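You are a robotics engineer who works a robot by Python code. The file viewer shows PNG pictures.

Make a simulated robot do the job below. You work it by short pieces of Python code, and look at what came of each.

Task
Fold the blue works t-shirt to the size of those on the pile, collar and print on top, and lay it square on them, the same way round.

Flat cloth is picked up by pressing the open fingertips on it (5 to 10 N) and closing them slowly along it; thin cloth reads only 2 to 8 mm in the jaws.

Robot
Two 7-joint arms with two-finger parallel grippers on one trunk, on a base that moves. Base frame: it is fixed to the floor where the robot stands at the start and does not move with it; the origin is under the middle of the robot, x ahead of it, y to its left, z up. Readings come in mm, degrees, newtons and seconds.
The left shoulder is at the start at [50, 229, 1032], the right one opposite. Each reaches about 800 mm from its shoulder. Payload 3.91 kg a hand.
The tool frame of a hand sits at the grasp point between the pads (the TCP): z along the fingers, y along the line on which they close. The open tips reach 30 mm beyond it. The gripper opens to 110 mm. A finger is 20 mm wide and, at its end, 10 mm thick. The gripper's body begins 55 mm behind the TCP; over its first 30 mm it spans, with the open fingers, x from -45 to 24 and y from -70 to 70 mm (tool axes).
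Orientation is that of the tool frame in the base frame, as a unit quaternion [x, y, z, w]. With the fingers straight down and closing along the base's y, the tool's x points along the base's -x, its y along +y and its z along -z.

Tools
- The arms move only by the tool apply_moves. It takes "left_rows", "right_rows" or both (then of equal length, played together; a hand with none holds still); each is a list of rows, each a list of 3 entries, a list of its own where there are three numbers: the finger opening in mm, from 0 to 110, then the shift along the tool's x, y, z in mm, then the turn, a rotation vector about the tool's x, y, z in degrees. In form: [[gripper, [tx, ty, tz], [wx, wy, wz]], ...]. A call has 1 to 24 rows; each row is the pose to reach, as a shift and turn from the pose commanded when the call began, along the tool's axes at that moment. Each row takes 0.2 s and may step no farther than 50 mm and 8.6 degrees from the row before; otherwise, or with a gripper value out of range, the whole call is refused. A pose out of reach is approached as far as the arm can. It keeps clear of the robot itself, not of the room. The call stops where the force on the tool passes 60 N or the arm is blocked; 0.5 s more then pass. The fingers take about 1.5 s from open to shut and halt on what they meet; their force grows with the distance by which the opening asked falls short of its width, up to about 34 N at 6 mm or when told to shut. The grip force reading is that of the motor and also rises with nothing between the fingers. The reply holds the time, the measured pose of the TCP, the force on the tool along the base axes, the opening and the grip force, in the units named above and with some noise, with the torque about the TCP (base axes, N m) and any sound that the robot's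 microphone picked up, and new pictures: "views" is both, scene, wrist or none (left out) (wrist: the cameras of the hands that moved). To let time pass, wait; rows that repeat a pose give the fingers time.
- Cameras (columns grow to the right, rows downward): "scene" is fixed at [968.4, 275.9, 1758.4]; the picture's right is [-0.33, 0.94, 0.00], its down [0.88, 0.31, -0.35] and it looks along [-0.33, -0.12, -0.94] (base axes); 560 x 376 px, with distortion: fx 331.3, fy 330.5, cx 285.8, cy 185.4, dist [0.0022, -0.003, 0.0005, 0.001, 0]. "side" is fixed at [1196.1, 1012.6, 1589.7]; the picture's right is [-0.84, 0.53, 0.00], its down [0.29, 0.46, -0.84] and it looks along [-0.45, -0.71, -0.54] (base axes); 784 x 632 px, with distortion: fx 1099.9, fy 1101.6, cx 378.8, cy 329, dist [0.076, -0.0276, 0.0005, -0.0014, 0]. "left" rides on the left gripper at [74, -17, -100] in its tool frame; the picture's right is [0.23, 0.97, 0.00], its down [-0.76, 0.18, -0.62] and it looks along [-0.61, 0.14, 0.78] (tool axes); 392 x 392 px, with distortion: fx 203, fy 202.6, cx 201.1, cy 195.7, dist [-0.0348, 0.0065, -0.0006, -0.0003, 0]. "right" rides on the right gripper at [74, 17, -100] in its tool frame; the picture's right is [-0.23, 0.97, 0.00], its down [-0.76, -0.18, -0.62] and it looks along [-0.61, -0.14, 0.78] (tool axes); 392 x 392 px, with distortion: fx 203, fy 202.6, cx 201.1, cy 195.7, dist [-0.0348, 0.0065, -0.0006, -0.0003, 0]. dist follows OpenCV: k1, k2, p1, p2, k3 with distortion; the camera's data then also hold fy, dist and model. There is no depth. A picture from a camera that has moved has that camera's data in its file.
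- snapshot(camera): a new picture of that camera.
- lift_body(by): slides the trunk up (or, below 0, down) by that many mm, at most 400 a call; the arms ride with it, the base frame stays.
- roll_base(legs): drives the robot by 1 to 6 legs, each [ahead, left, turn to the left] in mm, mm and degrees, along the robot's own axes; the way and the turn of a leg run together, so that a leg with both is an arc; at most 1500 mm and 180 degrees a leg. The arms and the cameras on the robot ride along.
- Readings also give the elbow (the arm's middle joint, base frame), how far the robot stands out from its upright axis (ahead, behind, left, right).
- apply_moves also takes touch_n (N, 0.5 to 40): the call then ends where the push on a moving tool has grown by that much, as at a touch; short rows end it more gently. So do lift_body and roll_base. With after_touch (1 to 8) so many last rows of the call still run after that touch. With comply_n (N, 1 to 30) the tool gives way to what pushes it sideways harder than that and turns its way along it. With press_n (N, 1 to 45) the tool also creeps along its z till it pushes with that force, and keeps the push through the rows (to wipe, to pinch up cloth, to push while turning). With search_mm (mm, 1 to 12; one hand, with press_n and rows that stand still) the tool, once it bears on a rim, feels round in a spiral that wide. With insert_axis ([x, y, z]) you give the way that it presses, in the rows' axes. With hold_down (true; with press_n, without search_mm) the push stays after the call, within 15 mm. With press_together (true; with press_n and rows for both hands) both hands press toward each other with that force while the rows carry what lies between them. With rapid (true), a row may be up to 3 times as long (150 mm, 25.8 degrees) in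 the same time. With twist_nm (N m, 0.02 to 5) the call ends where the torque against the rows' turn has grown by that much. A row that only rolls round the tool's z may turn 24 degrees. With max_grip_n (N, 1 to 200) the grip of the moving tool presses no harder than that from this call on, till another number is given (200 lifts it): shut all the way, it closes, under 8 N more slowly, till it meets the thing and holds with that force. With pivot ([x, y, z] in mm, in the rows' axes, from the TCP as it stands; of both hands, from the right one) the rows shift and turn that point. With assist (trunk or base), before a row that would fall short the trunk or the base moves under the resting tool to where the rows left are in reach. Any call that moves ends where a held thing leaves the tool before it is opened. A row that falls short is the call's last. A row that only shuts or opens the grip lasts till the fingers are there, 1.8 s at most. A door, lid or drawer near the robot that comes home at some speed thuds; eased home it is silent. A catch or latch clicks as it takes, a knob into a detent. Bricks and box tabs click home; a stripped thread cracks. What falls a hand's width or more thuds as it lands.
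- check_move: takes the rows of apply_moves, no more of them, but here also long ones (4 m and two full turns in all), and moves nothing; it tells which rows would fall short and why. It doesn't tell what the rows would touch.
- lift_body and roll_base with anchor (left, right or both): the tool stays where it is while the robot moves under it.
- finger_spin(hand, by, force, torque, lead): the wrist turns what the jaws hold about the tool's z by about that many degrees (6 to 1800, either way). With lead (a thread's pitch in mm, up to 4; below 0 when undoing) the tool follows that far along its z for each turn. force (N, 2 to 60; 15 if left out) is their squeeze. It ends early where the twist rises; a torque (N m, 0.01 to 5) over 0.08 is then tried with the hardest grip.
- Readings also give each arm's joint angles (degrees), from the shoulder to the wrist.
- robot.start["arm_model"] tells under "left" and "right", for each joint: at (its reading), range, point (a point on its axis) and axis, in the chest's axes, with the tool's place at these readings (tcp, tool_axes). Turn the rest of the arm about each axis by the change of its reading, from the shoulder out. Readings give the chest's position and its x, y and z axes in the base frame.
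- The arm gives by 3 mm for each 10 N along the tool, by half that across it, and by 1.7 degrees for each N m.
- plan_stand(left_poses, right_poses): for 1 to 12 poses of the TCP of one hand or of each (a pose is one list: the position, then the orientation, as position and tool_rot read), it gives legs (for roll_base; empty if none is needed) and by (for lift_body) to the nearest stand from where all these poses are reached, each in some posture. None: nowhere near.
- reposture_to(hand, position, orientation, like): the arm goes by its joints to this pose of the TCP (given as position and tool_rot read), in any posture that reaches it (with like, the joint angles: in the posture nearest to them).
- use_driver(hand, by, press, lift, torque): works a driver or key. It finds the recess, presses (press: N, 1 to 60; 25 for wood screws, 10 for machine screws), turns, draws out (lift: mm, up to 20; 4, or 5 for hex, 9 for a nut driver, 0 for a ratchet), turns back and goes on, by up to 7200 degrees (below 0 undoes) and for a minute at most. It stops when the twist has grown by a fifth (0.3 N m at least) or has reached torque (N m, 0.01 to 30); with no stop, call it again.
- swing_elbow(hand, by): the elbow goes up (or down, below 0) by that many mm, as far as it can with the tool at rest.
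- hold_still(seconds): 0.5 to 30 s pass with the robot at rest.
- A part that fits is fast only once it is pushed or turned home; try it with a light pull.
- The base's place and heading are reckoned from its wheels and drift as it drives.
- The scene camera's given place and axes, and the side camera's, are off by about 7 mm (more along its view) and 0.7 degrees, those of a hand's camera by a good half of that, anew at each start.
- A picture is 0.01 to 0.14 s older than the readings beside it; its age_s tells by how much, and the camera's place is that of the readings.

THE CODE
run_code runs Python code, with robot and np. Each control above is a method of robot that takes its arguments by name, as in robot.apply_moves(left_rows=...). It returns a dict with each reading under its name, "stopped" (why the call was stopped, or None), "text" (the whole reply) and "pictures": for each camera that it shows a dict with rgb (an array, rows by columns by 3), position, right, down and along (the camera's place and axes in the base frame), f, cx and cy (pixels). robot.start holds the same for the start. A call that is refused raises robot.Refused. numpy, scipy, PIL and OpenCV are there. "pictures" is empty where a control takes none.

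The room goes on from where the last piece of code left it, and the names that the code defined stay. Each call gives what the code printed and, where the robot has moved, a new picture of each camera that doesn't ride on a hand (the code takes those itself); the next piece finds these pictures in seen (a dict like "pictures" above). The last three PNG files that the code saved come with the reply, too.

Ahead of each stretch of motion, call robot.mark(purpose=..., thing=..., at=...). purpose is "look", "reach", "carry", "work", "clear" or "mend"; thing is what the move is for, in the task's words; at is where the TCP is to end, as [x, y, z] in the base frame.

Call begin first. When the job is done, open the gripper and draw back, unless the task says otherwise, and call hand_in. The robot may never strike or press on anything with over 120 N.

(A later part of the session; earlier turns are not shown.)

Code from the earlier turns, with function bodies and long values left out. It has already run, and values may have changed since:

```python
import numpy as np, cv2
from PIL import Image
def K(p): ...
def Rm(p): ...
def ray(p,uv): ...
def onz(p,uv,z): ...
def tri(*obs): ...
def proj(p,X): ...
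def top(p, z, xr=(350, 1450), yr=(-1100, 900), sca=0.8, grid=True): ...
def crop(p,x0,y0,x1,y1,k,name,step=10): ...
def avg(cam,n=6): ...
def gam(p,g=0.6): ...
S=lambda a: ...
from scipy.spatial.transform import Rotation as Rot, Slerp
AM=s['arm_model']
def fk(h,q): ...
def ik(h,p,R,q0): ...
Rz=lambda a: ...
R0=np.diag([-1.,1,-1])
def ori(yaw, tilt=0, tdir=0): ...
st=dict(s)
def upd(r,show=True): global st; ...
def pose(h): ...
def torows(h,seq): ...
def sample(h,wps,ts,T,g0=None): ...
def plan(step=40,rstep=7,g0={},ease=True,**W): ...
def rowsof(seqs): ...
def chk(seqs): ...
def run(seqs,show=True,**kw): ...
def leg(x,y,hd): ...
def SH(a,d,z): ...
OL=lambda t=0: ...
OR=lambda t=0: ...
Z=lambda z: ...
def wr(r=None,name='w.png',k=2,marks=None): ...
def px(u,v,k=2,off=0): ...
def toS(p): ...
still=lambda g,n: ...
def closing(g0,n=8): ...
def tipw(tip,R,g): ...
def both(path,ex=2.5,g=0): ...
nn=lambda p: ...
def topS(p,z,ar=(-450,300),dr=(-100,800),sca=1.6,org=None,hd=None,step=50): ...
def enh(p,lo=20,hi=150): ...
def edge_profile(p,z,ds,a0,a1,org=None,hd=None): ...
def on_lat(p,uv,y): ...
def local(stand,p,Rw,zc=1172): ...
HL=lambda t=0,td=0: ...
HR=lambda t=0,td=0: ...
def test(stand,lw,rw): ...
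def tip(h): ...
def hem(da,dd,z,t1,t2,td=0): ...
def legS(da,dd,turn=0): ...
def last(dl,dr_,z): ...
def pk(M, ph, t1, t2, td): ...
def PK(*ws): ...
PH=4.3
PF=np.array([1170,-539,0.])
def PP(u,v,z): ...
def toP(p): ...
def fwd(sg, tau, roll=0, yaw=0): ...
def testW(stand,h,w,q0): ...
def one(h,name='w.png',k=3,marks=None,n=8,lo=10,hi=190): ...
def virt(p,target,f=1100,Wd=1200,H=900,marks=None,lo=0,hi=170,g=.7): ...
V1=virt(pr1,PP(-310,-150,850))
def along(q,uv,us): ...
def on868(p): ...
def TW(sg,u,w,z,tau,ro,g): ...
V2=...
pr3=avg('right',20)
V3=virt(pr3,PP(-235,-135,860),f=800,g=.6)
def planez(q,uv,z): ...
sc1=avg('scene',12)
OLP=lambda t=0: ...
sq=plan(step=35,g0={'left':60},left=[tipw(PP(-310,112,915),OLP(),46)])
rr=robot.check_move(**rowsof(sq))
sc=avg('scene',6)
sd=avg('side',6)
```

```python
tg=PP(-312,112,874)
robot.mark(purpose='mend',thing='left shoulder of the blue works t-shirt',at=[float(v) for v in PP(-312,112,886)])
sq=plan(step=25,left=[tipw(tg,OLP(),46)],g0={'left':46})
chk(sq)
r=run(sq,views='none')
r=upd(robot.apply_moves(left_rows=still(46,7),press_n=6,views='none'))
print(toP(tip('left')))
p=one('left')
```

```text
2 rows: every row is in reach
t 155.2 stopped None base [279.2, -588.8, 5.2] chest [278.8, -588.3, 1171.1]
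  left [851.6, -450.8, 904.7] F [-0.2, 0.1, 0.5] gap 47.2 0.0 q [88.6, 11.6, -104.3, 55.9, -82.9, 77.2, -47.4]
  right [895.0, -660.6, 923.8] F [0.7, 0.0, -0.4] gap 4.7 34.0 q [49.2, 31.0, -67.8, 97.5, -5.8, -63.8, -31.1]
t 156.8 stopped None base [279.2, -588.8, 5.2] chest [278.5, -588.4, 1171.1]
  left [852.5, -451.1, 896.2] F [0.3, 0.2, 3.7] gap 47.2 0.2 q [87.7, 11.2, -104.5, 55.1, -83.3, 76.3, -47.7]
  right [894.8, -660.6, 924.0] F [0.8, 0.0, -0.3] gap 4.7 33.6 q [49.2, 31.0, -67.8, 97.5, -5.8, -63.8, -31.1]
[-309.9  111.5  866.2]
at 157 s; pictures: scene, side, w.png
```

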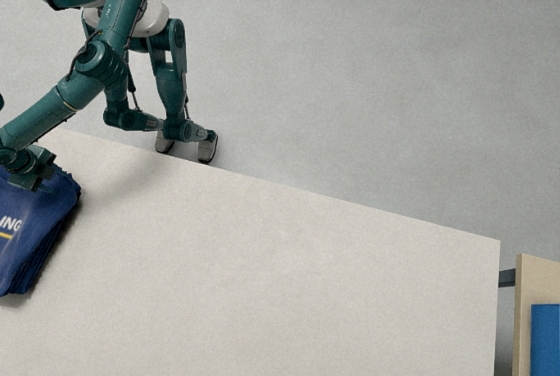

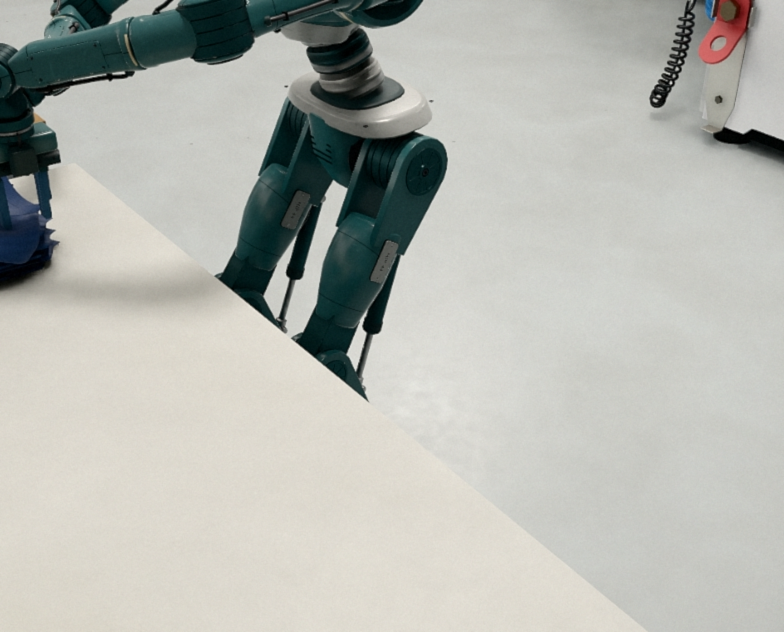

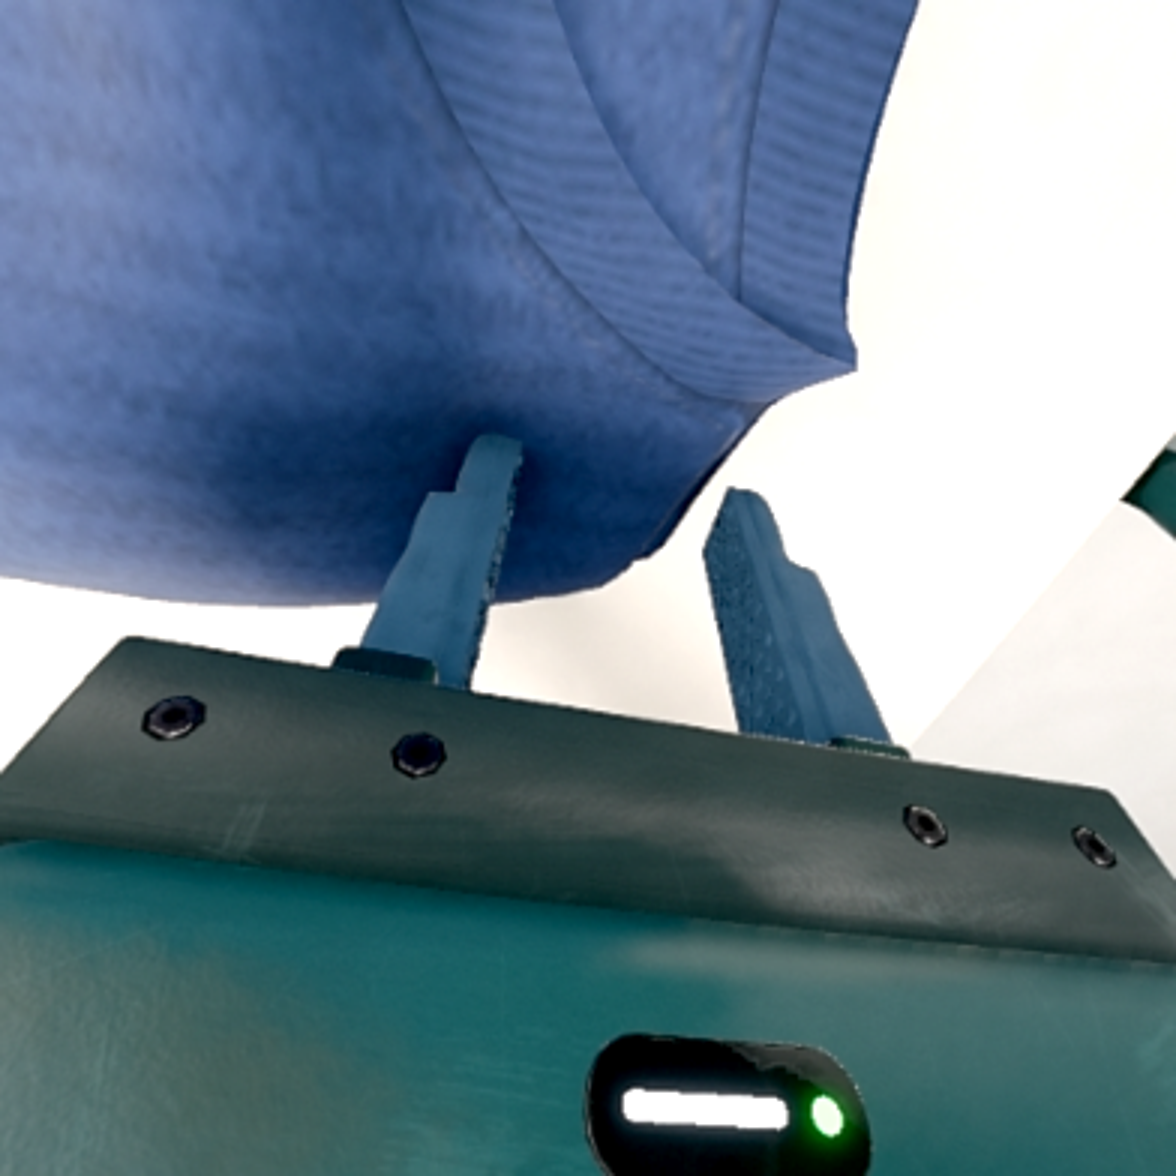

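```python
r=upd(robot.apply_moves(left_rows=still(46,2)+closing(46,6),press_n=7,views='none'))
print(toP(tip('left')))
p=one('left')
```

```text
t 160.0 stopped None base [279.2, -588.9, 5.2] chest [278.0, -588.3, 1171.2]
  left [852.2, -451.5, 891.5] F [-0.4, -0.4, 8.0] gap 2.3 34.0 q [87.2, 11.2, -104.5, 55.0, -83.5, 75.7, -47.6]
  right [894.4, -660.4, 924.2] F [0.5, 0.3, -0.5] gap 4.7 33.9 q [49.2, 31.0, -67.8, 97.5, -5.8, -63.8, -31.1]
[-310.1  110.9  861.5]
at 160 s; pictures: scene, side, w.png
```

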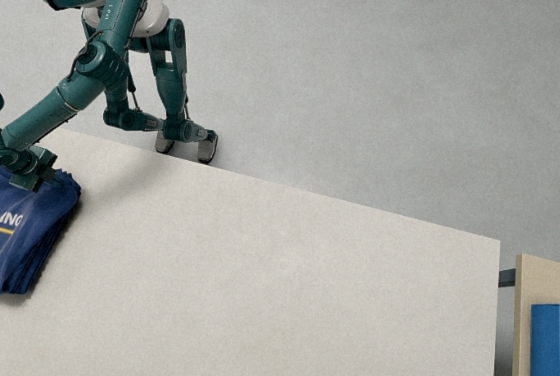

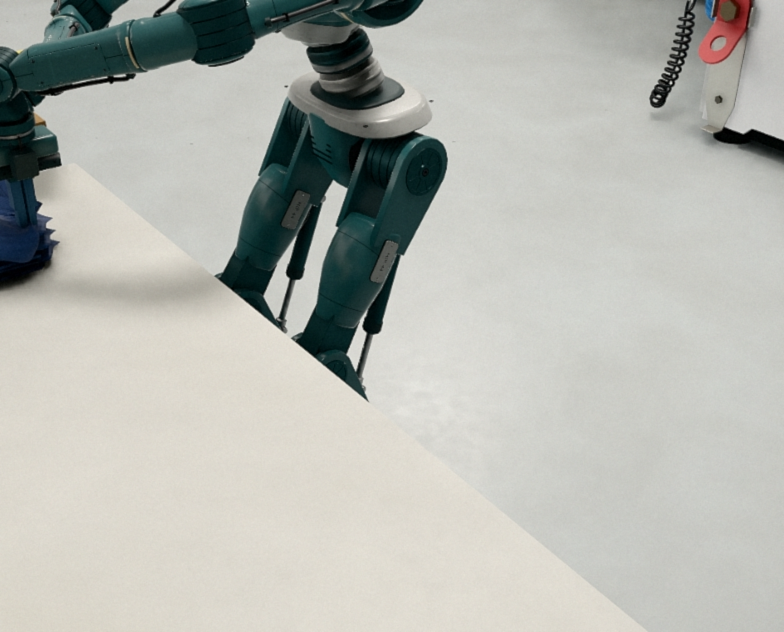

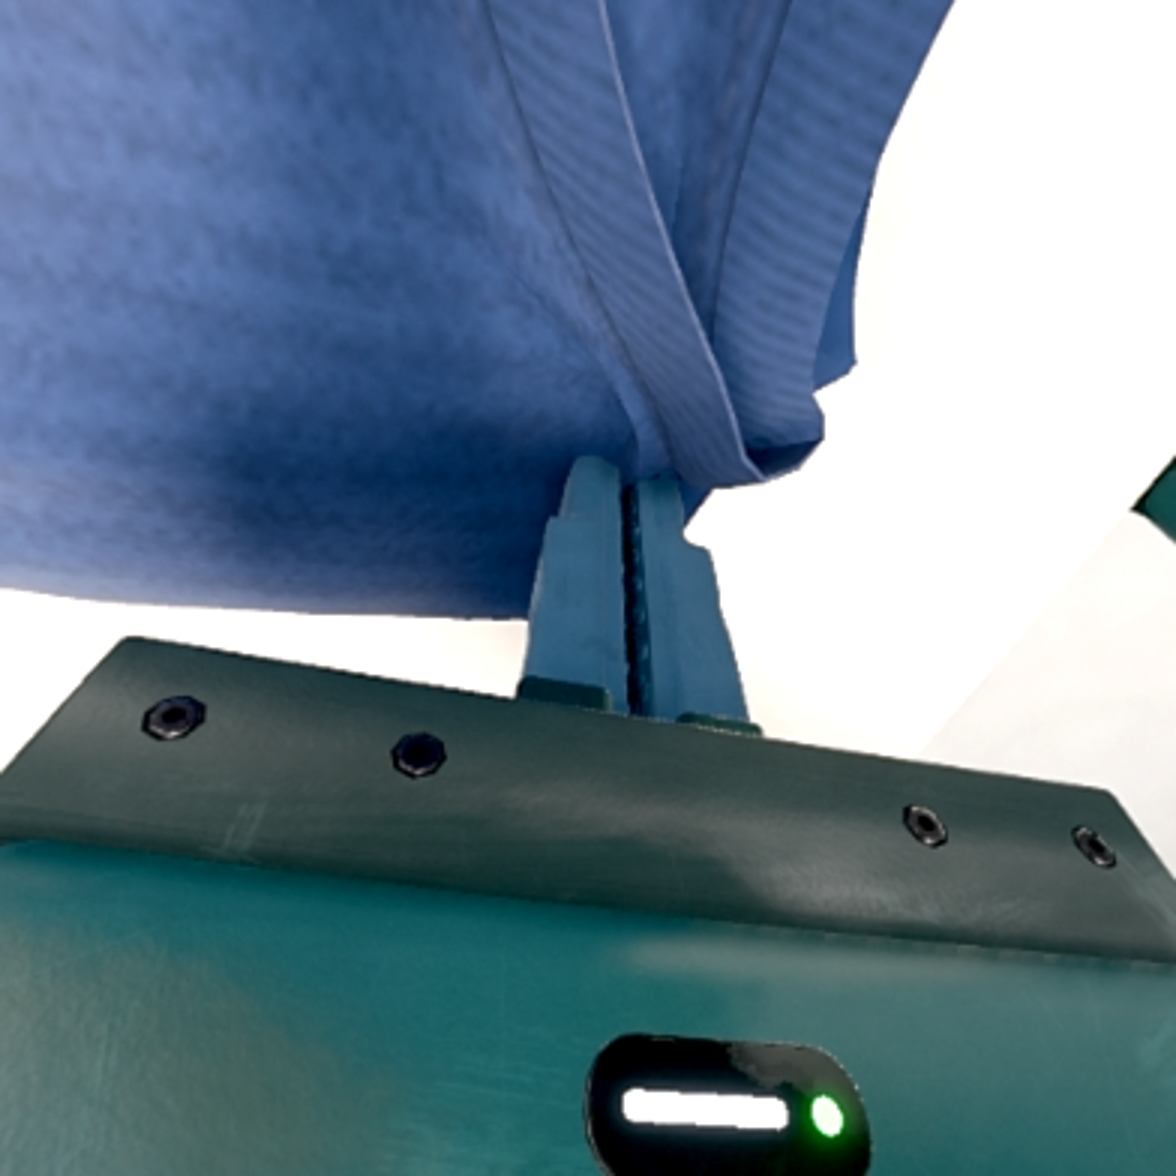

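```python
for h in('left','right'): print(h,np.array(AM[h]['range']).tolist())
print(R0, np.array(AM['right']['point']).round())
TH=3.94
NA=Rz(TH)@np.array([1.,0,0]);SA=Rz(TH)@np.array([0,1.,0]);T0=np.array([640.,0,0])
def TB(n,s,z=0): return T0+n*NA+s*SA+Z(z)
def toT(p): return np.array([(p-T0)@NA,(p-T0)@SA,p[2]])
print(toT(tip('left')),toT(tip('right')),toT(np.array([279.2,-588.9,0])),toT(PP(0,140,0)),toT(PP(-360,140,0)))
def HO(sg,psi,tau,lean=0,tw=0,roll=0):
    # psi: heading the shirt's front faces; tau: 0 fingers forward, 90 down; lean>0: fingers lean toward the right hand's side
    R_=ori(psi+tw+sg*90,90-tau,psi+tw)
    R_=R_@Rot.from_euler('y',sg*lean,degrees=True).as_matrix()
    return R_@Rot.from_euler('z',-sg*roll,degrees=True).as_matrix()
print(HO(1,0,90,20)[:,2],HO(-1,0,90,20)[:,2],HO(1,0,90,0)[:,0],HO(-1,0,90,0)[:,0])
print(np.degrees(Rot.from_matrix(HO(-1,PH,24,0,0,165).T@pose('right')[1]).magnitude()),np.degrees(Rot.from_matrix(HO(1,PH,90).T@pose('left')[1]).magnitude()))
```

```text
left [[-66.0, 170.0], [-23.0, 147.0], [-147.0, 147.0], [2.0, 144.0], [-164.0, 164.0], [-115.0, 115.0], [-172.0, 172.0]]
right [[-66.0, 170.0], [-23.0, 147.0], [-147.0, 147.0], [2.0, 144.0], [-164.0, 164.0], [-115.0, 115.0], [-172.0, 172.0]]
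[[-1.  0.  0.]
 [ 0.  1.  0.]
 [ 0.  0. -1.]] [[  50. -165.    0.]
 [  50. -229.    0.]
 [ 108. -268.   61.]
 [ 254. -340.  207.]
 [ 311. -264.  232.]
 [ 405.  -86.  260.]
 [ 405.  -86.  205.]]
[ 180.9 -465.1  861.5] [ 235.9 -676.2  912.2] [-400.4 -562.7    0. ] [ 490.8 -434.1    0. ] [ 130.8 -436.4    0. ]
[-0.  -0.3 -0.9] [ 0.  -0.3 -0.9] [-0. -1.  0.] [-0.  1.  0.]
0.35977054128607905 0.47255932420518654
at 160 s; pictures: none, as the robot has not moved
```

```python
def ikS(stand,h,w,q0):
    b=np.array([stand[0],stand[1],stand[3]]);Rb=Rz(stand[2]);q,e=ik(h,Rb.T@(w[0]-b),Rb.T@w[1],np.array(q0,float));return q,e
def armgap(ql,qr):
    def seg(h,q):
        tcp,_,P=fk(h,q);return np.vstack([np.linspace(P[1],P[3],12),np.linspace(P[3],P[5],12),np.linspace(P[5],tcp,8)])
    return np.min(np.linalg.norm(seg('left',ql)[:,None]-seg('right',qr)[None],axis=2))
def simpath(items,ql=None,qr=None,show=True):
    ql=np.array(st['left_joint angles']) if ql is None else ql;qr=np.array(st['right_joint angles']) if qr is None else qr
    for stand,lw,rw in items:
        ql,el=ikS(stand,'left',lw,ql);qr,er=ikS(stand,'right',rw,qr)
        if show: print(np.round(stand).astype(int),'L',ql.round().astype(int),round(el,1),'R',qr.round().astype(int),round(er,1),'gap',round(armgap(ql,qr)))
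    return ql,qr
def SG(M,psi,tl,tr,ll=0,lr=0,twl=0,twr=0,roll=0,dz=-25,df=0,wr_=165):
    L=Rz(psi+90)@np.array([1.,0,0]);F=Rz(psi)@np.array([1.,0,0])
    return tipw(M+111*L,HO(1,psi,tl,ll,twl),0),tipw(M-wr_*L+Z(dz)+df*F,HO(-1,psi,tr,lr,twr,roll),0)
S0=(279.2,-588.9,5.2,1171);S1=(279.2,-588.9,5.2,1280)
it=[(S0,tipw(PP(-305,111,930),HO(1,PH,88),0),tipw(PP(-270,-125,975),HO(-1,PH,30,0,0,110),0)),
(S0,tipw(PP(-290,111,1010),HO(1,PH,80),0),tipw(PP(-270,-155,1020),HO(-1,PH,35,0,0,55),0)),
(S0,)+SG(PP(-270,0,1100),PH,65,40,roll=20,dz=-15),
(S0,)+SG(PP(-250,0,1200),PH,50,35,roll=0),
(S0,)+SG(PP(-250,0,1300),PH,35,25,roll=0),
(S1,)+SG(PP(-250,0,1410),PH,35,25,roll=0),
(S1,)+SG(PP(-250,0,1500),PH,20,15,roll=0),
(S1,)+SG(PP(-300,40,1500),PH+20,20,15,roll=0),
(S1,)+SG(PP(-350,80,1500),PH+40,20,15,roll=0),
(S1,)+SG(PP(-400,100,1500),PH+55,20,15,roll=0),
]
ql,qr=simpath(it)
```

```text
[ 279 -589    5 1171] L [  94   13 -102   59  -82   81  -46] 0.0 R [ 70  40 -81 107  17 -70 -83] 0.0 gap 236
[ 279 -589    5 1171] L [ 102   16 -100   64  -84   82  -43] 0.0 R [  91   45  -96  108   35  -65 -137] 0.0 gap 266
[ 279 -589    5 1171] L [110  19 -99  72 -91  78 -37] 0.0 R [ 126   38 -128  104   62  -51 -169] 0.0 gap 277
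[ 279 -589    5 1171] L [118  19 -97  73 -97  76 -35] 0.0 R [ 144   26 -145  104   60  -39 -170] 39.7 gap 270
[ 279 -589    5 1171] L [ 125   21  -96   76 -105   73  -32] 0.0 R [ 153   25 -145  103   59  -39 -170] 40.4 gap 270
[ 279 -589    5 1280] L [ 125   21  -95   76 -105   73  -33] 0.0 R [ 153   25 -145  103   59  -39 -170] 40.8 gap 270
[ 279 -589    5 1280] L [ 130   21  -95   75 -114   69  -30] 0.0 R [ 158   24 -145   98   57  -37 -170] 38.6 gap 271
[ 279 -589    5 1280] L [ 141   20 -100   89 -112   91  -10] 0.0 R [ 155   27 -145   95   48  -15 -170] 41.8 gap 270
[ 279 -589    5 1280] L [ 156   13 -112   92  -96  104    5] 0.0 R [ 148   24 -139   78   -6   18 -123] 0.0 gap 275
[ 279 -589    5 1280] L [ 167    4 -119   91  -80  112   14] 0.0 R [ 135   28 -119   71  -16   29 -127] 0.0 gap 267
at 160 s; pictures: none, as the robot has not moved
```

```python
from scipy.optimize import least_squares
def comfy(stand,h,tipp,psi,par0,q0,wts=(1,1,2,1),qw=.15):
    # free tau, lean, twist, roll near par0; joints kept off the limits
    sg=1 if h=='left' else -1;lo,hi=np.array(AM[h]['range']).T
    b=np.array([stand[0],stand[1],stand[3]]);Rb=Rz(stand[2]);par0=np.array(par0,float);q0=np.array(q0,float)
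    def f(x):
        q=x[:7];R_=HO(sg,psi,*x[7:]);pp,RR,P=fk(h,q);p=Rb.T@(tipp-30*R_[:,2]-b)
        lim=np.maximum(0,np.maximum(lo+18-q,q-hi+18));lim[3]=max(0,32-q[3],q[3]-125);lim[1]=max(0,5-q[1])
        return np.r_[(pp-p)*3,Rot.from_matrix(RR@(Rb.T@R_).T).as_rotvec()*900,(x[7:]-par0)*np.array(wts),(q-q0)*qw,lim*3]
    r=least_squares(f,np.r_[np.clip(q0,lo+3,hi-3),par0],max_nfev=80)
    return r.x[:7],r.x[7:],np.linalg.norm(r.fun[:6])/3
def tips(M,psi,dz=-25,df=0,wr_=165):
    L=Rz(psi+90)@np.array([1.,0,0]);F=Rz(psi)@np.array([1.,0,0])
    return M+111*L,M-wr_*L+Z(dz)+df*F
def optpath(items,ql=None,qr=None):
    ql=np.array(st['left_joint angles']) if ql is None else ql;qr=np.array(st['right_joint angles']) if qr is None else qr;out=[]
    for stand,(tl,tr),psi,pl,pr in items:
        ql,al,el=comfy(stand,'left',tl,psi,pl,ql);qr,ar,er=comfy(stand,'right',tr,psi,pr,qr)
        print(np.round(stand).astype(int),'L',ql.round().astype(int),al.round().astype(int),round(el),'R',qr.round().astype(int),ar.round().astype(int),round(er),'gap',round(armgap(ql,qr)))
        out.append((stand,tipw(tl,HO(1,psi,*al),0),tipw(tr,HO(-1,psi,*ar),0)))
    return out
def standT(n,s,beta,cz): p=TB(n,s);return (p[0],p[1],TH+beta,cz)
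B=28
S2=standT(-215,-260,B,1280);S3=standT(-215,140,B,1280);S3b=standT(-215,140,B,1120)
P9=TH+90
it=[(S0,(PP(-305,111,930),PP(-270,-125,975)),PH,(88,0,0,0),(30,0,0,110)),
(S0,(PP(-305,111,1010),PP(-260,-155,1020)),PH+5,(80,0,0,0),(25,0,0,60)),
(S0,tips(PP(-290,0,1100),PH+20,-15),PH+20,(70,0,0,0),(20,0,0,30)),
(S0,tips(PP(-300,-10,1200),PH+35),PH+35,(70,10,0,0),(20,0,0,10)),
(S0,tips(PP(-330,-30,1300),PH+48),PH+48,(65,15,0,0),(30,5,0,0)),
(S0,tips(PP(-380,-100,1390),PH+62),PH+62,(60,20,0,0),(45,15,0,0)),
(S1,tips(PP(-380,-100,1500),PH+62),PH+62,(60,20,0,0),(45,15,0,0)),
(S2,tips(TB(265,-260+20,1500),P9),P9,(60,20,0,0),(45,25,0,0)),
(S2,tips(TB(265,-260+150,1360),P9),P9,(60,15,0,0),(45,25,0,0)),
(S2,tips(TB(265,-260+300,1210),P9),P9,(65,10,0,0),(55,25,0,0)),
(S3,tips(TB(265,140+20,1210),P9),P9,(65,10,0,0),(55,25,0,0)),
(S3b,tips(TB(265,140+20,1050),P9),P9,(65,10,0,0),(55,25,0,0)),
(S3b,tips(TB(265,140+150,930),P9,-15,-15),P9,(80,5,0,0),(75,20,0,0)),
(S3b,tips(TB(265,140+270,812),P9,0,-25),P9,(90,0,0,0),(90,20,0,0)),
]
out=optpath(it)
```

```text
[ 279 -589    5 1171] L [  94   13 -103   59  -82   81  -46] [88  0  0  0] 0 R [ 69  40 -81 107  14 -70 -81] [ 28   0   0 111] 0 gap 236
[ 279 -589    5 1171] L [ 103   17 -101   69  -84   82  -35] [81  0  0  0] 0 R [  84   48  -94  109   17  -59 -126] [24  1  0 61] 0 gap 268
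[ 279 -589    5 1171] L [ 114   17 -100   78  -86   88  -12] [71  0  0 -1] 0 R [ 104   51 -112  104   19  -33 -154] [18  2  0 31] 0 gap 278
[ 279 -589    5 1171] L [123  17 -95  79 -80  93   3] [70 10  0  0] 0 R [ 123   45 -129   89    7    1 -154] [13  0  0 10] 0 gap 286
[ 279 -589    5 1171] L [140   9 -98  73 -71  97  15] [65 16  0  0] 0 R [ 133   34 -129   66  -22   38 -130] [28  4  0 -1] 0 gap 284
[ 279 -589    5 1171] L [151   2 -90  71 -72  92  32] [68 38 -3  0] 1 R [ 138   24 -129   41  -28   69 -133] [43 17  0  0] 0 gap 256
[ 279 -589    5 1280] L [151   2 -90  71 -72  92  32] [68 38 -3  0] 1 R [ 136   21 -128   34  -27   74 -135] [44 16  0  0] 0 gap 251
[ 443 -274   32 1280] L [153  -1 -82  78 -72  83  50] [80 47 -7  0] 1 R [ 152   42 -129   66  -42   68 -127] [46 23  0  0] 0 gap 252
[ 443 -274   32 1280] L [141   3 -92  89 -71  97  49] [67 22 -1  0] 0 R [ 138   36 -129   81  -54   42 -111] [46 23  0  0] 0 gap 250
[ 443 -274   32 1280] L [ 127   18 -109  102  -81   90   46] [65  9  0  0] 0 R [ 116    9 -129   61  -64   36  -99] [55 24  0  0] 0 gap 210
[ 416  125   32 1280] L [120  -1 -90 101 -79  71  74] [97 21 -3 -1] 1 R [ 130   60 -129  101  -80   44 -108] [56 24  0  0] 0 gap 249
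[ 416  125   32 1120] L [120  -1 -90 101 -79  71  75] [97 21 -3  0] 1 R [ 130   61 -129  102  -83   43 -106] [55 25  0  0] 0 gap 246
[ 416  125   32 1120] L [ 107    5 -102  100  -84   83   65] [81  6  0  0] 0 R [ 113   29 -129   81  -82   47 -100] [74 20  0  0] 0 gap 217
[ 416  125   32 1120] L [  93   22 -110   95  -89   71   45] [89  0  0  0] 0 R [  88    4 -113   45  -96   58 -104] [83 23  1  0] 0 gap 192
at 160 s; pictures: none, as the robot has not moved
```

```python
def rel(stand,w,now=None):
    # pose w at stand -> same robot-relative pose at the present stand
    bx,by,bh=st['robot x, y, heading'];cz=st['chest position'][2]
    R_=Rz(bh-stand[2]);return (np.array([bx,by,cz])+R_@(w[0]-np.array([stand[0],stand[1],stand[3]])),R_@w[1],w[2])
def chkpath(out):
    sq={'left':[rel(s,l) for s,l,r in out],'right':[rel(s,r) for s,l,r in out]}
    r=robot.check_move(**rowsof(sq));print(r['text']);return r
r=chkpath(out)
print(r.keys())
```

```text
every row is in reach
dict_keys(['stopped', 'text', 'every row is in reach', 'pictures'])
at 160 s; pictures: scene, side
```

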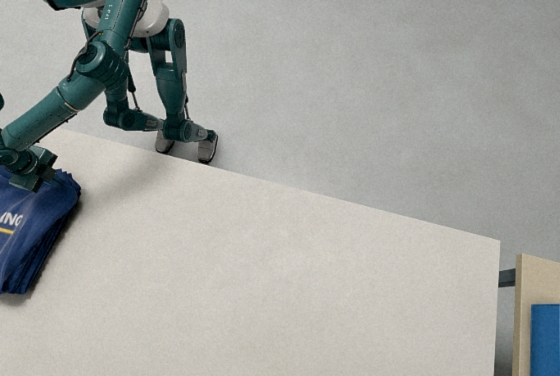

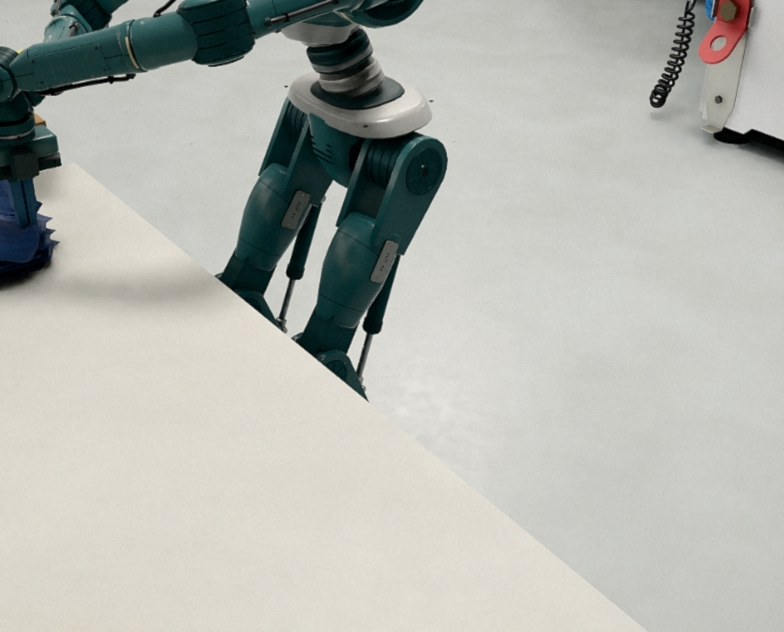

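```python
robot.mark(purpose='mend',thing='blue works t-shirt',at=[float(v) for v in PP(-355,50,1530)])
r=upd(robot.lift_body(by=108))
o=wr()
```

```text
t 161.8 stopped None base [279.2, -588.8, 5.2] chest [279.2, -588.3, 1280.6]
  left [852.0, -451.2, 995.4] F [0.5, -0.1, 0.4] gap 2.3 33.6 q [86.8, 11.1, -104.9, 54.8, -83.5, 75.3, -47.7]
  right [895.5, -660.0, 1030.8] F [0.6, 0.4, -0.9] gap 4.7 34.1 q [49.4, 31.1, -68.3, 97.3, -5.9, -63.6, -30.6]
at 163 s; pictures: scene, side, w.png
```

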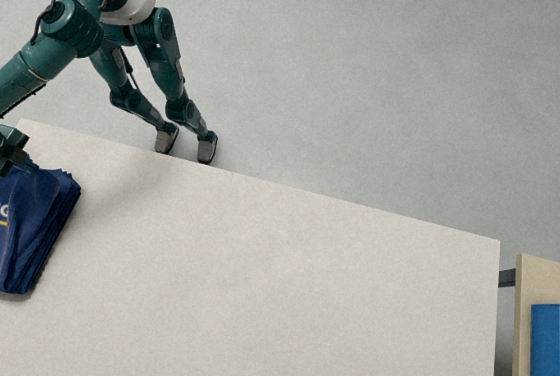

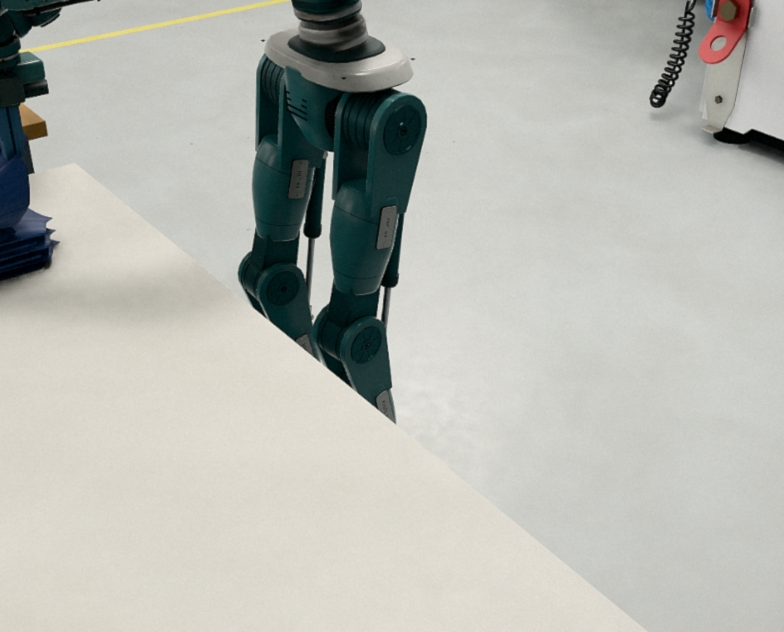

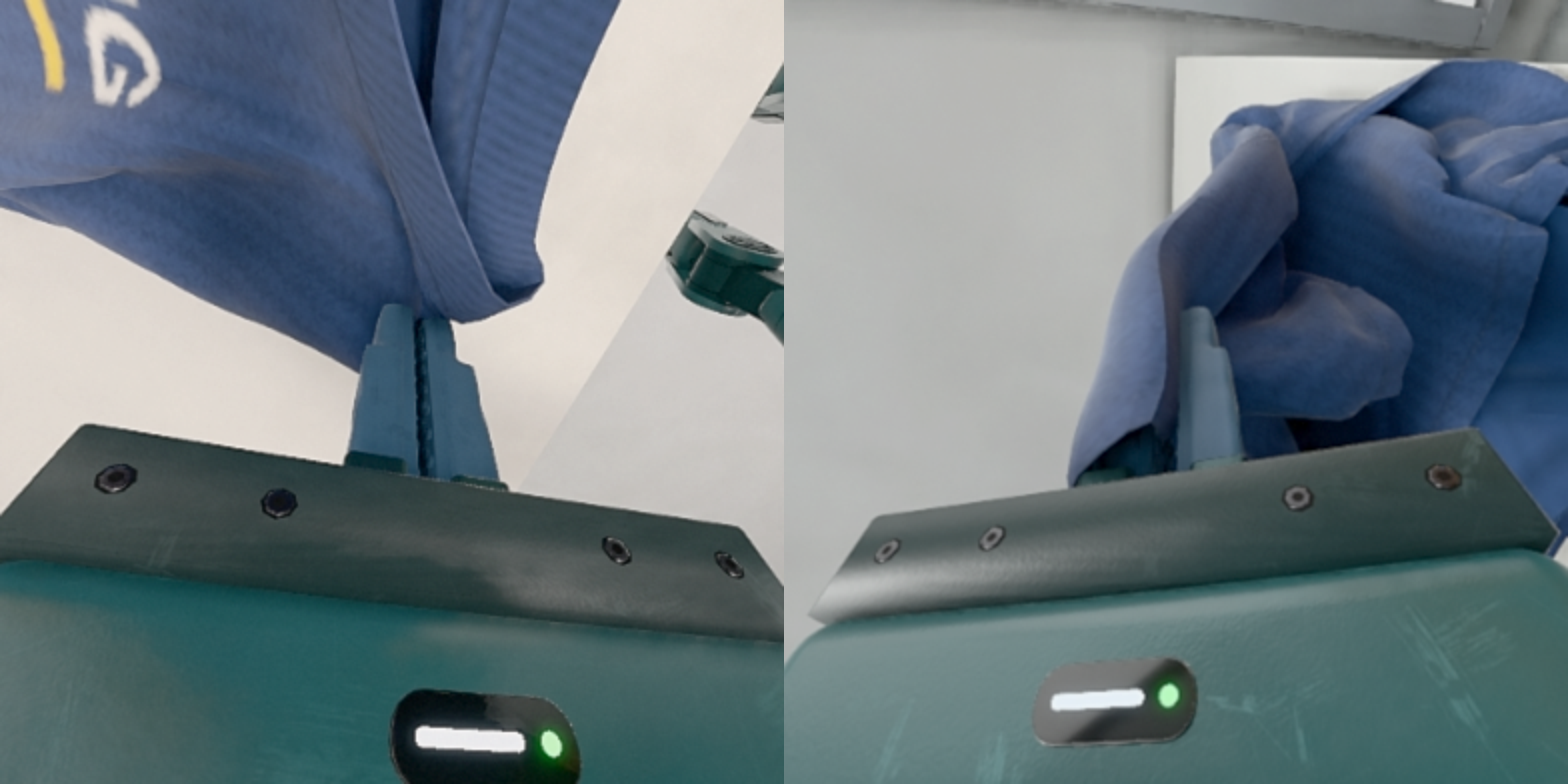

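```python
S1=(279.2,-588.8,5.2,1280.6)
it=[(S1,(PP(-305,111,1040),PP(-270,-125,1080)),PH,(88,0,0,0),(30,0,0,110)),
(S1,(PP(-305,111,1120),PP(-260,-153,1128)),PH+5,(80,0,0,0),(25,0,0,60)),
(S1,tips(PP(-290,0,1210),PH+20,-15,0,161),PH+20,(70,0,0,0),(20,0,0,30)),
(S1,tips(PP(-300,-10,1310),PH+35,-25,0,161),PH+35,(70,10,0,0),(20,0,0,10)),
(S1,tips(PP(-325,-30,1410),PH+47,-25,0,161),PH+47,(65,15,0,0),(30,5,0,0)),
(S1,tips(PP(-355,-70,1525),PH+57,-25,0,161),PH+57,(60,25,0,0),(40,15,0,0))]
out=optpath(it)
sq=plan(step=36,rstep=7.5,left=[o_[1] for o_ in out[:4]],right=[o_[2] for o_ in out[:4]])
print(len(sq['left']),[round(float(np.linalg.norm((a[0]+30*a[1][:,2])-(b[0]+30*b[1][:,2])))) for a,b in zip(sq['left'],sq['right'])])
chkpath(out)
r=run(sq,views='none')
o=wr()
```

```text
[ 279 -589    5 1281] L [  94   13 -103   59  -82   81  -46] [88  0  0  0] 0 R [ 69  40 -81 107  13 -70 -80] [ 28   0   0 111] 0 gap 236
[ 279 -589    5 1281] L [ 103   17 -101   68  -84   82  -35] [81  0  0  0] 0 R [  85   48  -95  109   17  -59 -125] [24  1  0 61] 0 gap 267
[ 279 -589    5 1281] L [ 114   17 -101   78  -86   88  -12] [71  0  0 -1] 0 R [ 104   51 -112  105   20  -34 -154] [18  1  0 31] 0 gap 274
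[ 279 -589    5 1281] L [124  17 -95  79 -80  93   3] [70 10  0  0] 0 R [ 123   45 -129   89    8    1 -154] [13  0  0 10] 0 gap 282
[ 279 -589    5 1281] L [139   9 -98  73 -72  97  13] [65 16  0  0] 0 R [ 133   34 -129   66  -23   38 -128] [28  4  0 -1] 0 gap 280
[ 279 -589    5 1281] L [149   4 -91  65 -75  95  19] [62 35 -2  0] 0 R [ 138   21 -129   38  -27   64 -127] [38 17  0  0] 0 gap 268
25 [226, 227, 229, 231, 234, 236, 239, 242, 246, 250, 254, 259, 263, 266, 268, 269, 269, 270, 271, 272, 272, 272, 271, 272, 273]
every row is in reach
t 168.1 stopped None base [279.2, -588.8, 5.2] chest [279.1, -588.3, 1280.7]
  left [794.7, -485.5, 1326.0] F [0.4, 0.2, -0.2] gap 2.3 33.9 q [122.7, 17.0, -95.7, 79.4, -80.7, 92.2, 1.5]
  right [946.5, -716.0, 1281.8] F [0.6, 0.5, -1.0] gap 4.7 33.5 q [122.7, 46.0, -129.3, 91.9, 13.2, -3.1, -157.7]
t 169.1 stopped None base [279.2, -588.9, 5.2] chest [279.0, -588.3, 1280.7]
  left [789.7, -487.8, 1338.3] F [0.0, 0.2, -0.3] gap 2.3 33.8 q [123.7, 16.9, -94.8, 79.0, -79.7, 93.0, 3.3]
  right [951.5, -714.7, 1291.0] F [0.7, 0.4, -1.2] gap 4.7 33.6 q [122.6, 45.3, -128.8, 89.4, 11.9, 0.3, -158.7]
at 171 s; pictures: scene, side, w.png
```

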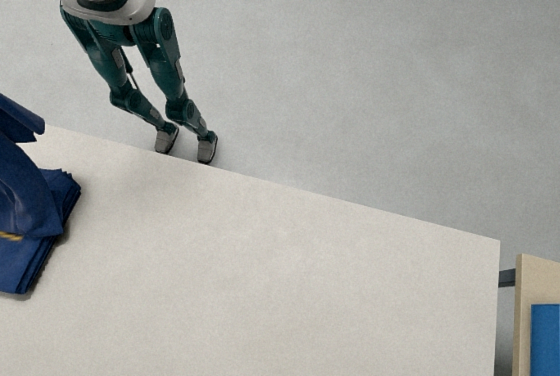

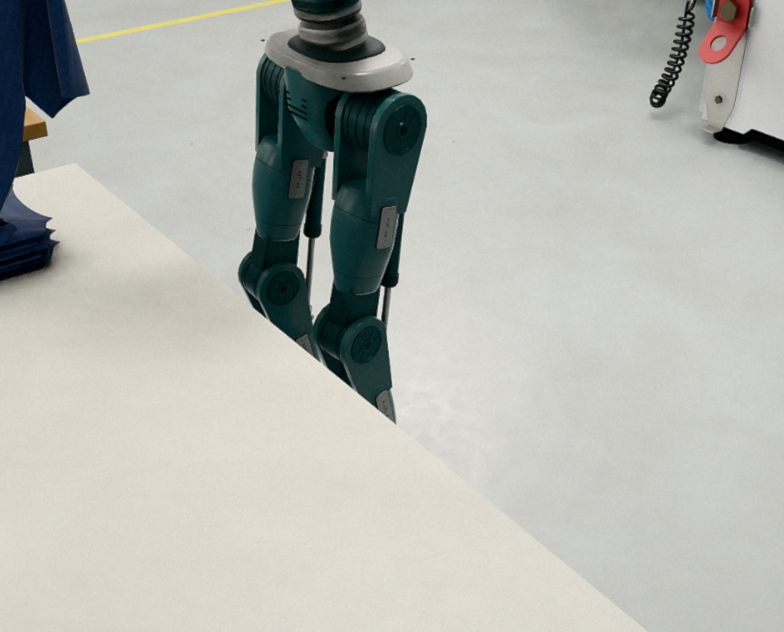

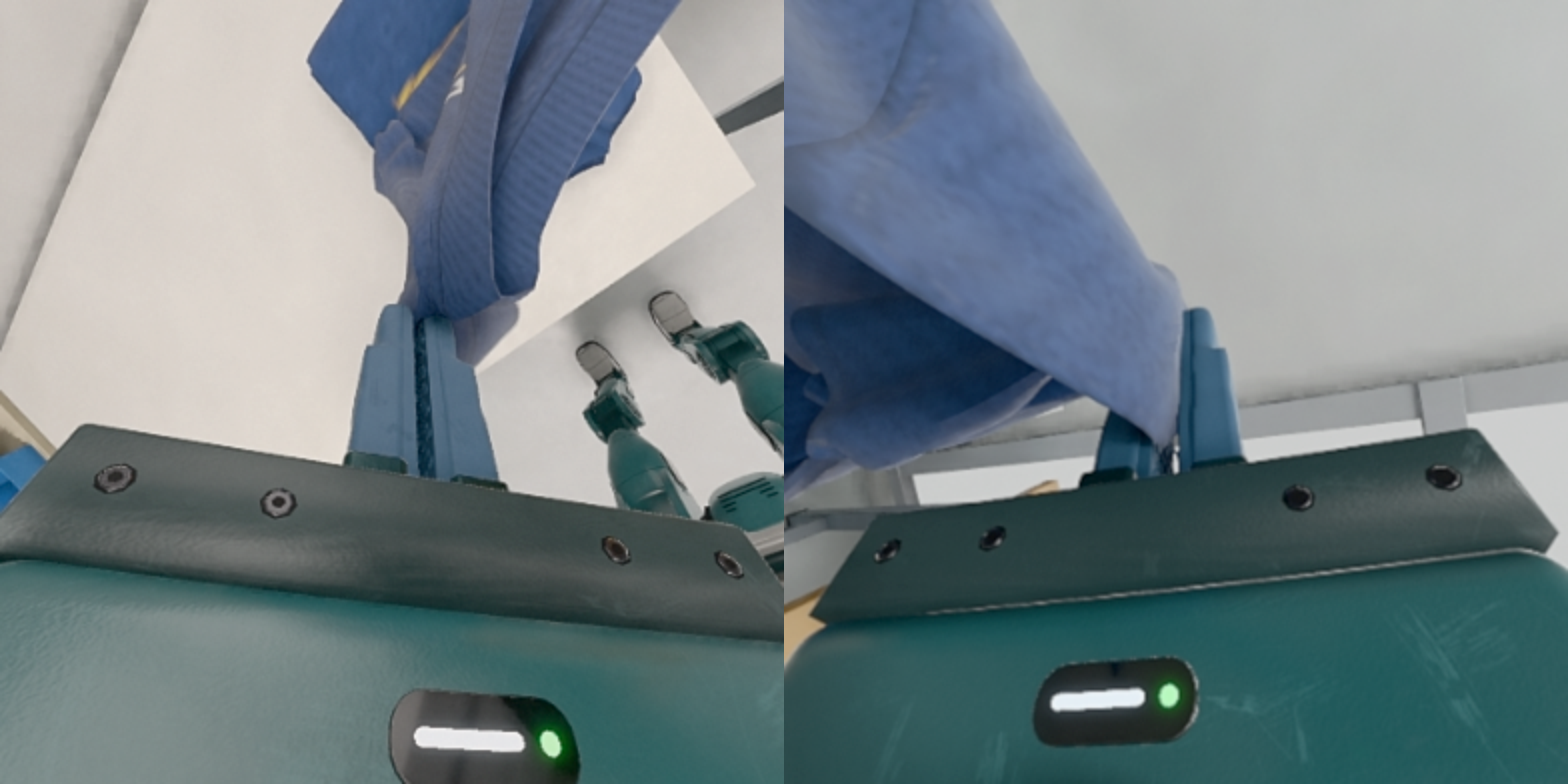

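```python
sq=plan(step=40,rstep=7.5,left=[o_[1] for o_ in out[4:]],right=[o_[2] for o_ in out[4:]])
chk(sq)
r=run(sq,views='none')
o=wr()
```

```text
8 rows: every row is in reach
t 172.9 stopped None base [279.2, -588.8, 5.2] chest [279.2, -588.4, 1280.2]
  left [702.8, -584.2, 1546.0] F [0.0, 0.3, -0.5] gap 2.3 33.5 q [146.4, 3.0, -85.4, 65.0, -79.9, 98.5, 19.3]
  right [944.9, -728.9, 1516.9] F [0.3, 0.4, -1.0] gap 4.7 34.1 q [136.5, 21.2, -123.9, 37.3, -32.5, 65.5, -125.5]
at 176 s; pictures: scene, side, w.png
```

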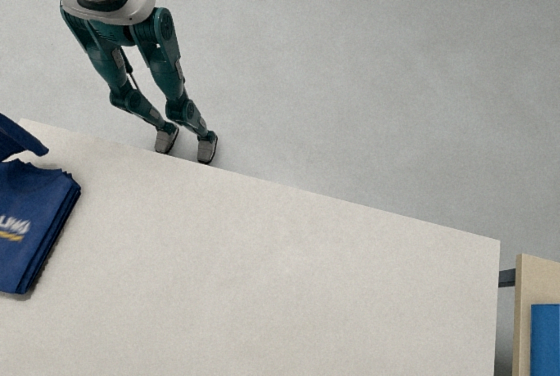

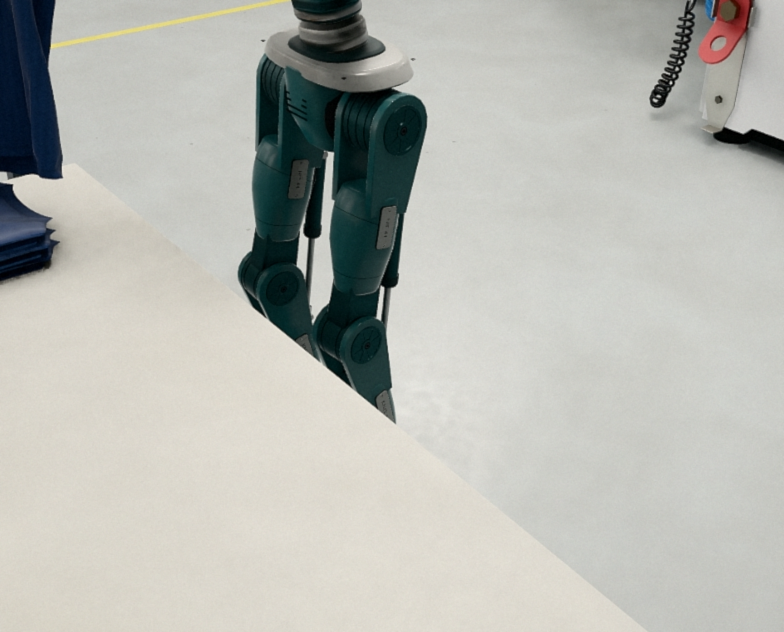

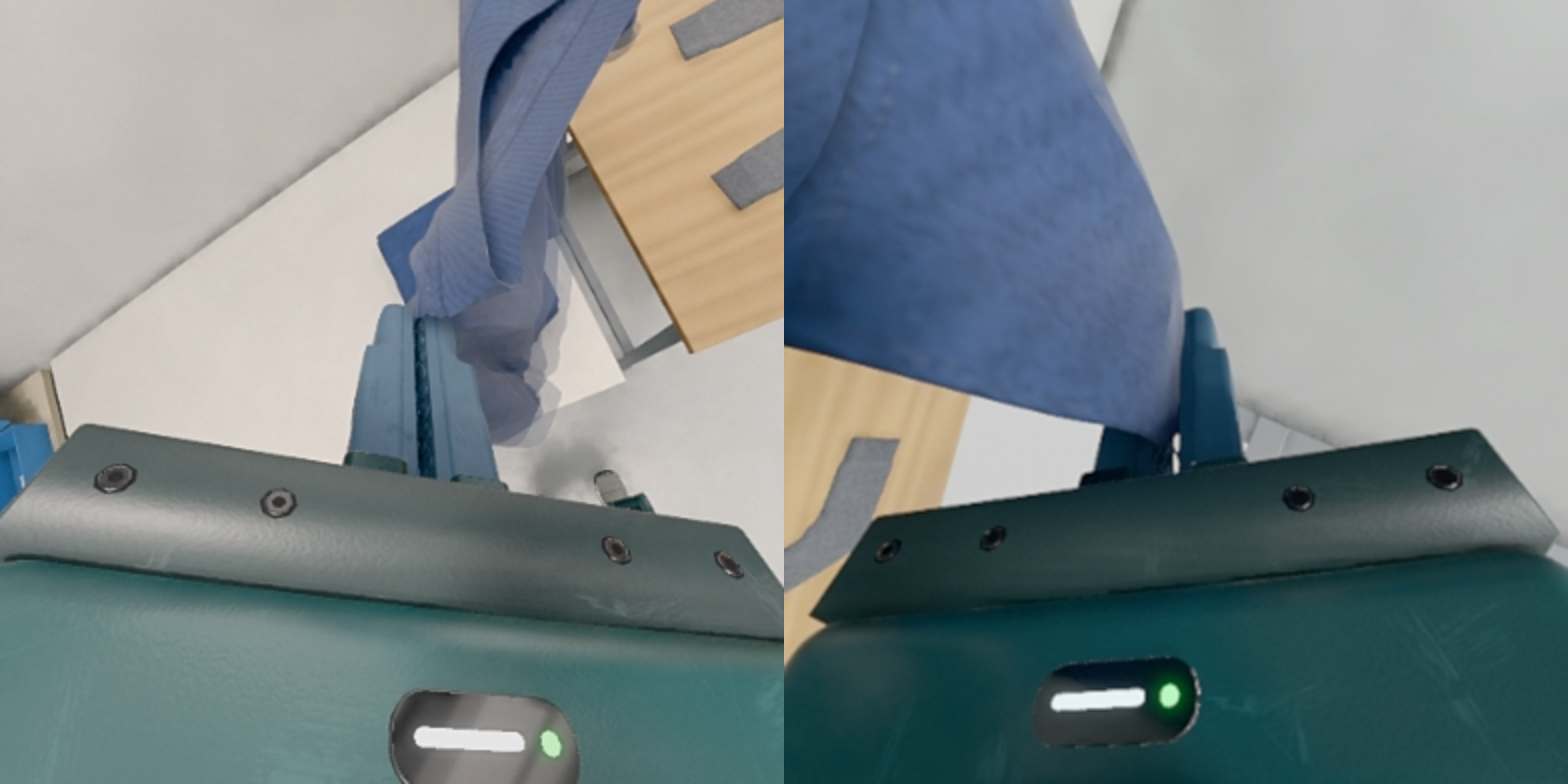

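```python
B=30
S2=standT(-218,-345,B,1280.6)
lg=leg(S2[0],S2[1],S2[2]);print(lg)
# where the tips will be
bx,by,bh=st['robot x, y, heading']
for h in('left','right'):
    v=Rz(S2[2]-bh)@(tip(h)-np.array([bx,by,0]))+np.array([S2[0],S2[1],0]);print(h,toT(v).round())
r=upd(robot.roll_base(legs=[lg]))
print(toT(tip('left')),toT(tip('right')))
o=wr()
```

```text
[236.76544874463238, 162.1201099408327, 28.74]
left [ 183. -154. 1524.]
right [ 455. -171. 1499.]
t 183.6 stopped stopped in leg 1: the robot was blocked (the scanner: something stands in the base's way); the commanded pose is now the measured one base [426.7, -411.0, 29.0] chest [427.8, -408.6, 1280.2]
  left [814.2, -232.7, 1546.1] F [0.0, 0.3, -0.2] gap 2.3 33.9 q [146.3, 3.1, -85.5, 65.0, -79.9, 98.5, 19.2]
  right [1093.0, -268.0, 1518.0] F [0.2, 0.5, -0.9] gap 4.7 34.1 q [136.6, 21.2, -123.9, 37.3, -32.4, 65.5, -125.5]
[ 176.9 -236.1 1524.4] [ 445.7 -277.5 1500.4]
at 186 s; pictures: scene, side, w.png
```

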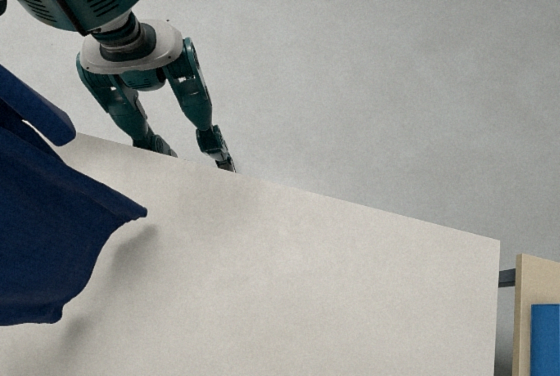

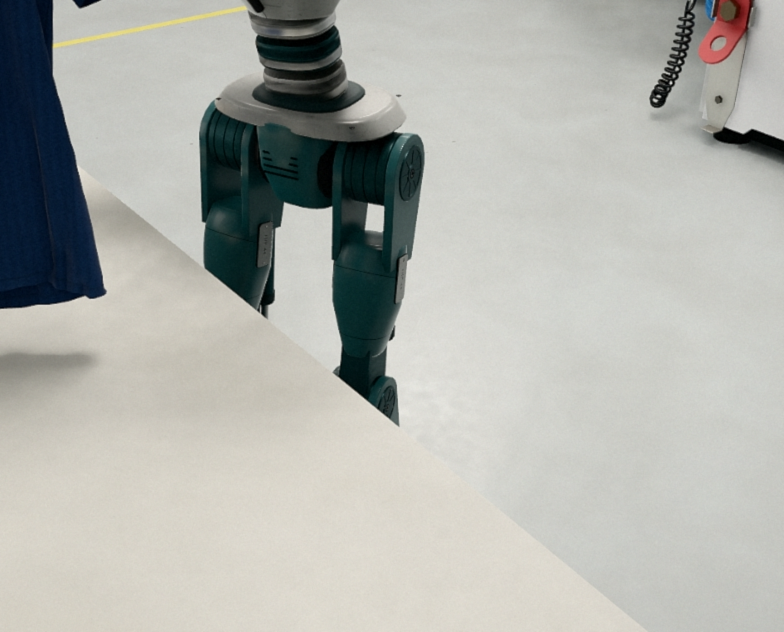

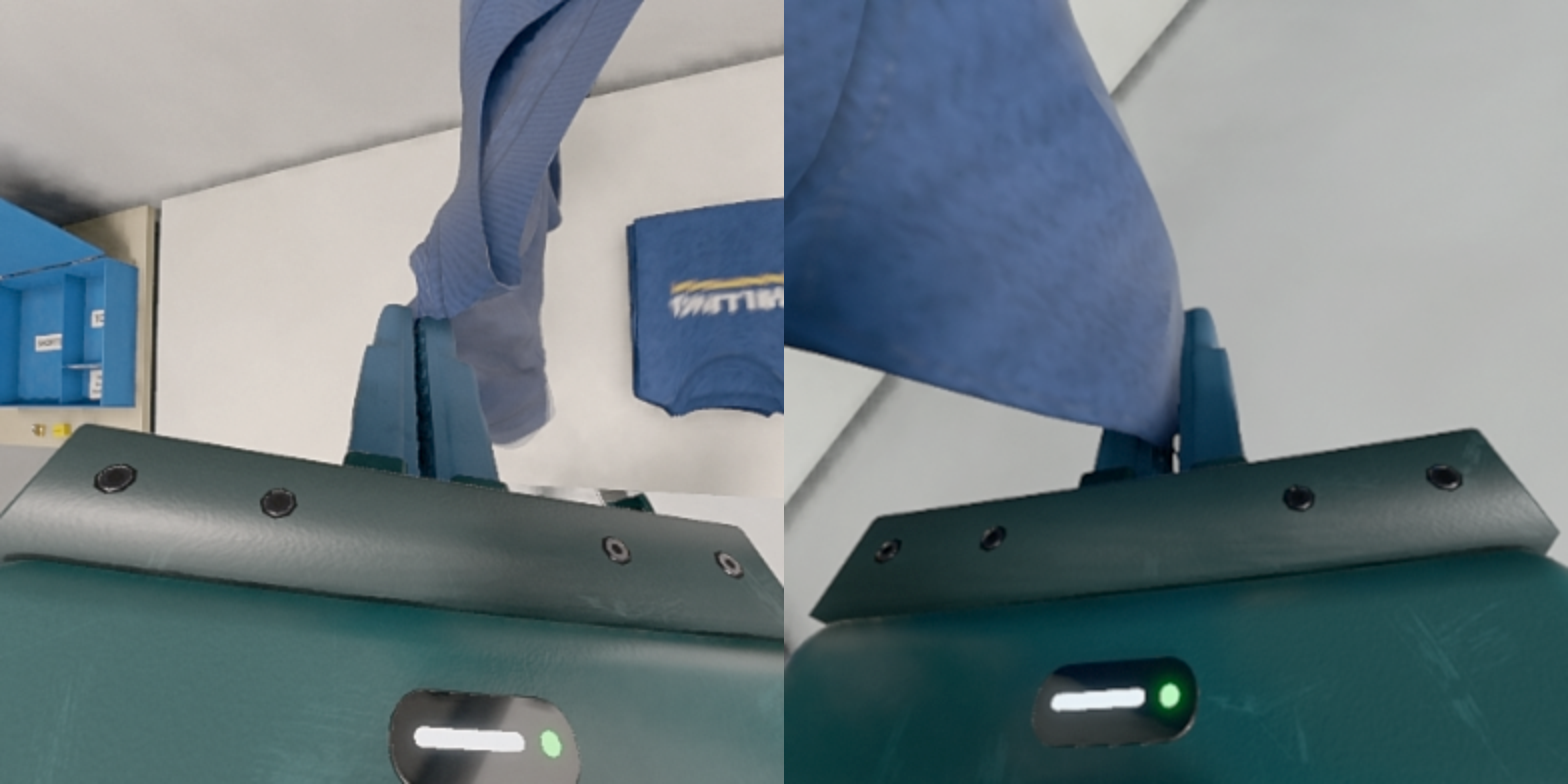

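```python
sc=avg('scene',4);sd=avg('side',4)
crop(enh(sc,0,170),0,40,200,376,4,'a.png',20)
crop(enh(sd,0,170),0,0,200,400,3,'b.png',20)
x,e=tri((sc,(146.5,213)),(sd,(105,293)));print(toT(x),e)
for uv in[(60,318),(0,325),(100,255)]: print(toT(onz(sc,uv,x[2])))
print(st['stands out'],toT(np.array(st['robot x, y, heading'][:2]+[0])))
```

```text
[ 206.5 -177.5  885.1] [np.float64(4.43772496041353), np.float64(4.437724960413301)]
[ 513.7 -275.4  885.1]
[ 567.1 -409.1  885.1]
[ 348.  -250.2  885.1]
[680.0, 300.0, 300.0, 390.0] [-241.  -395.4    0. ]
at 186 s; pictures: a.png, b.png
```

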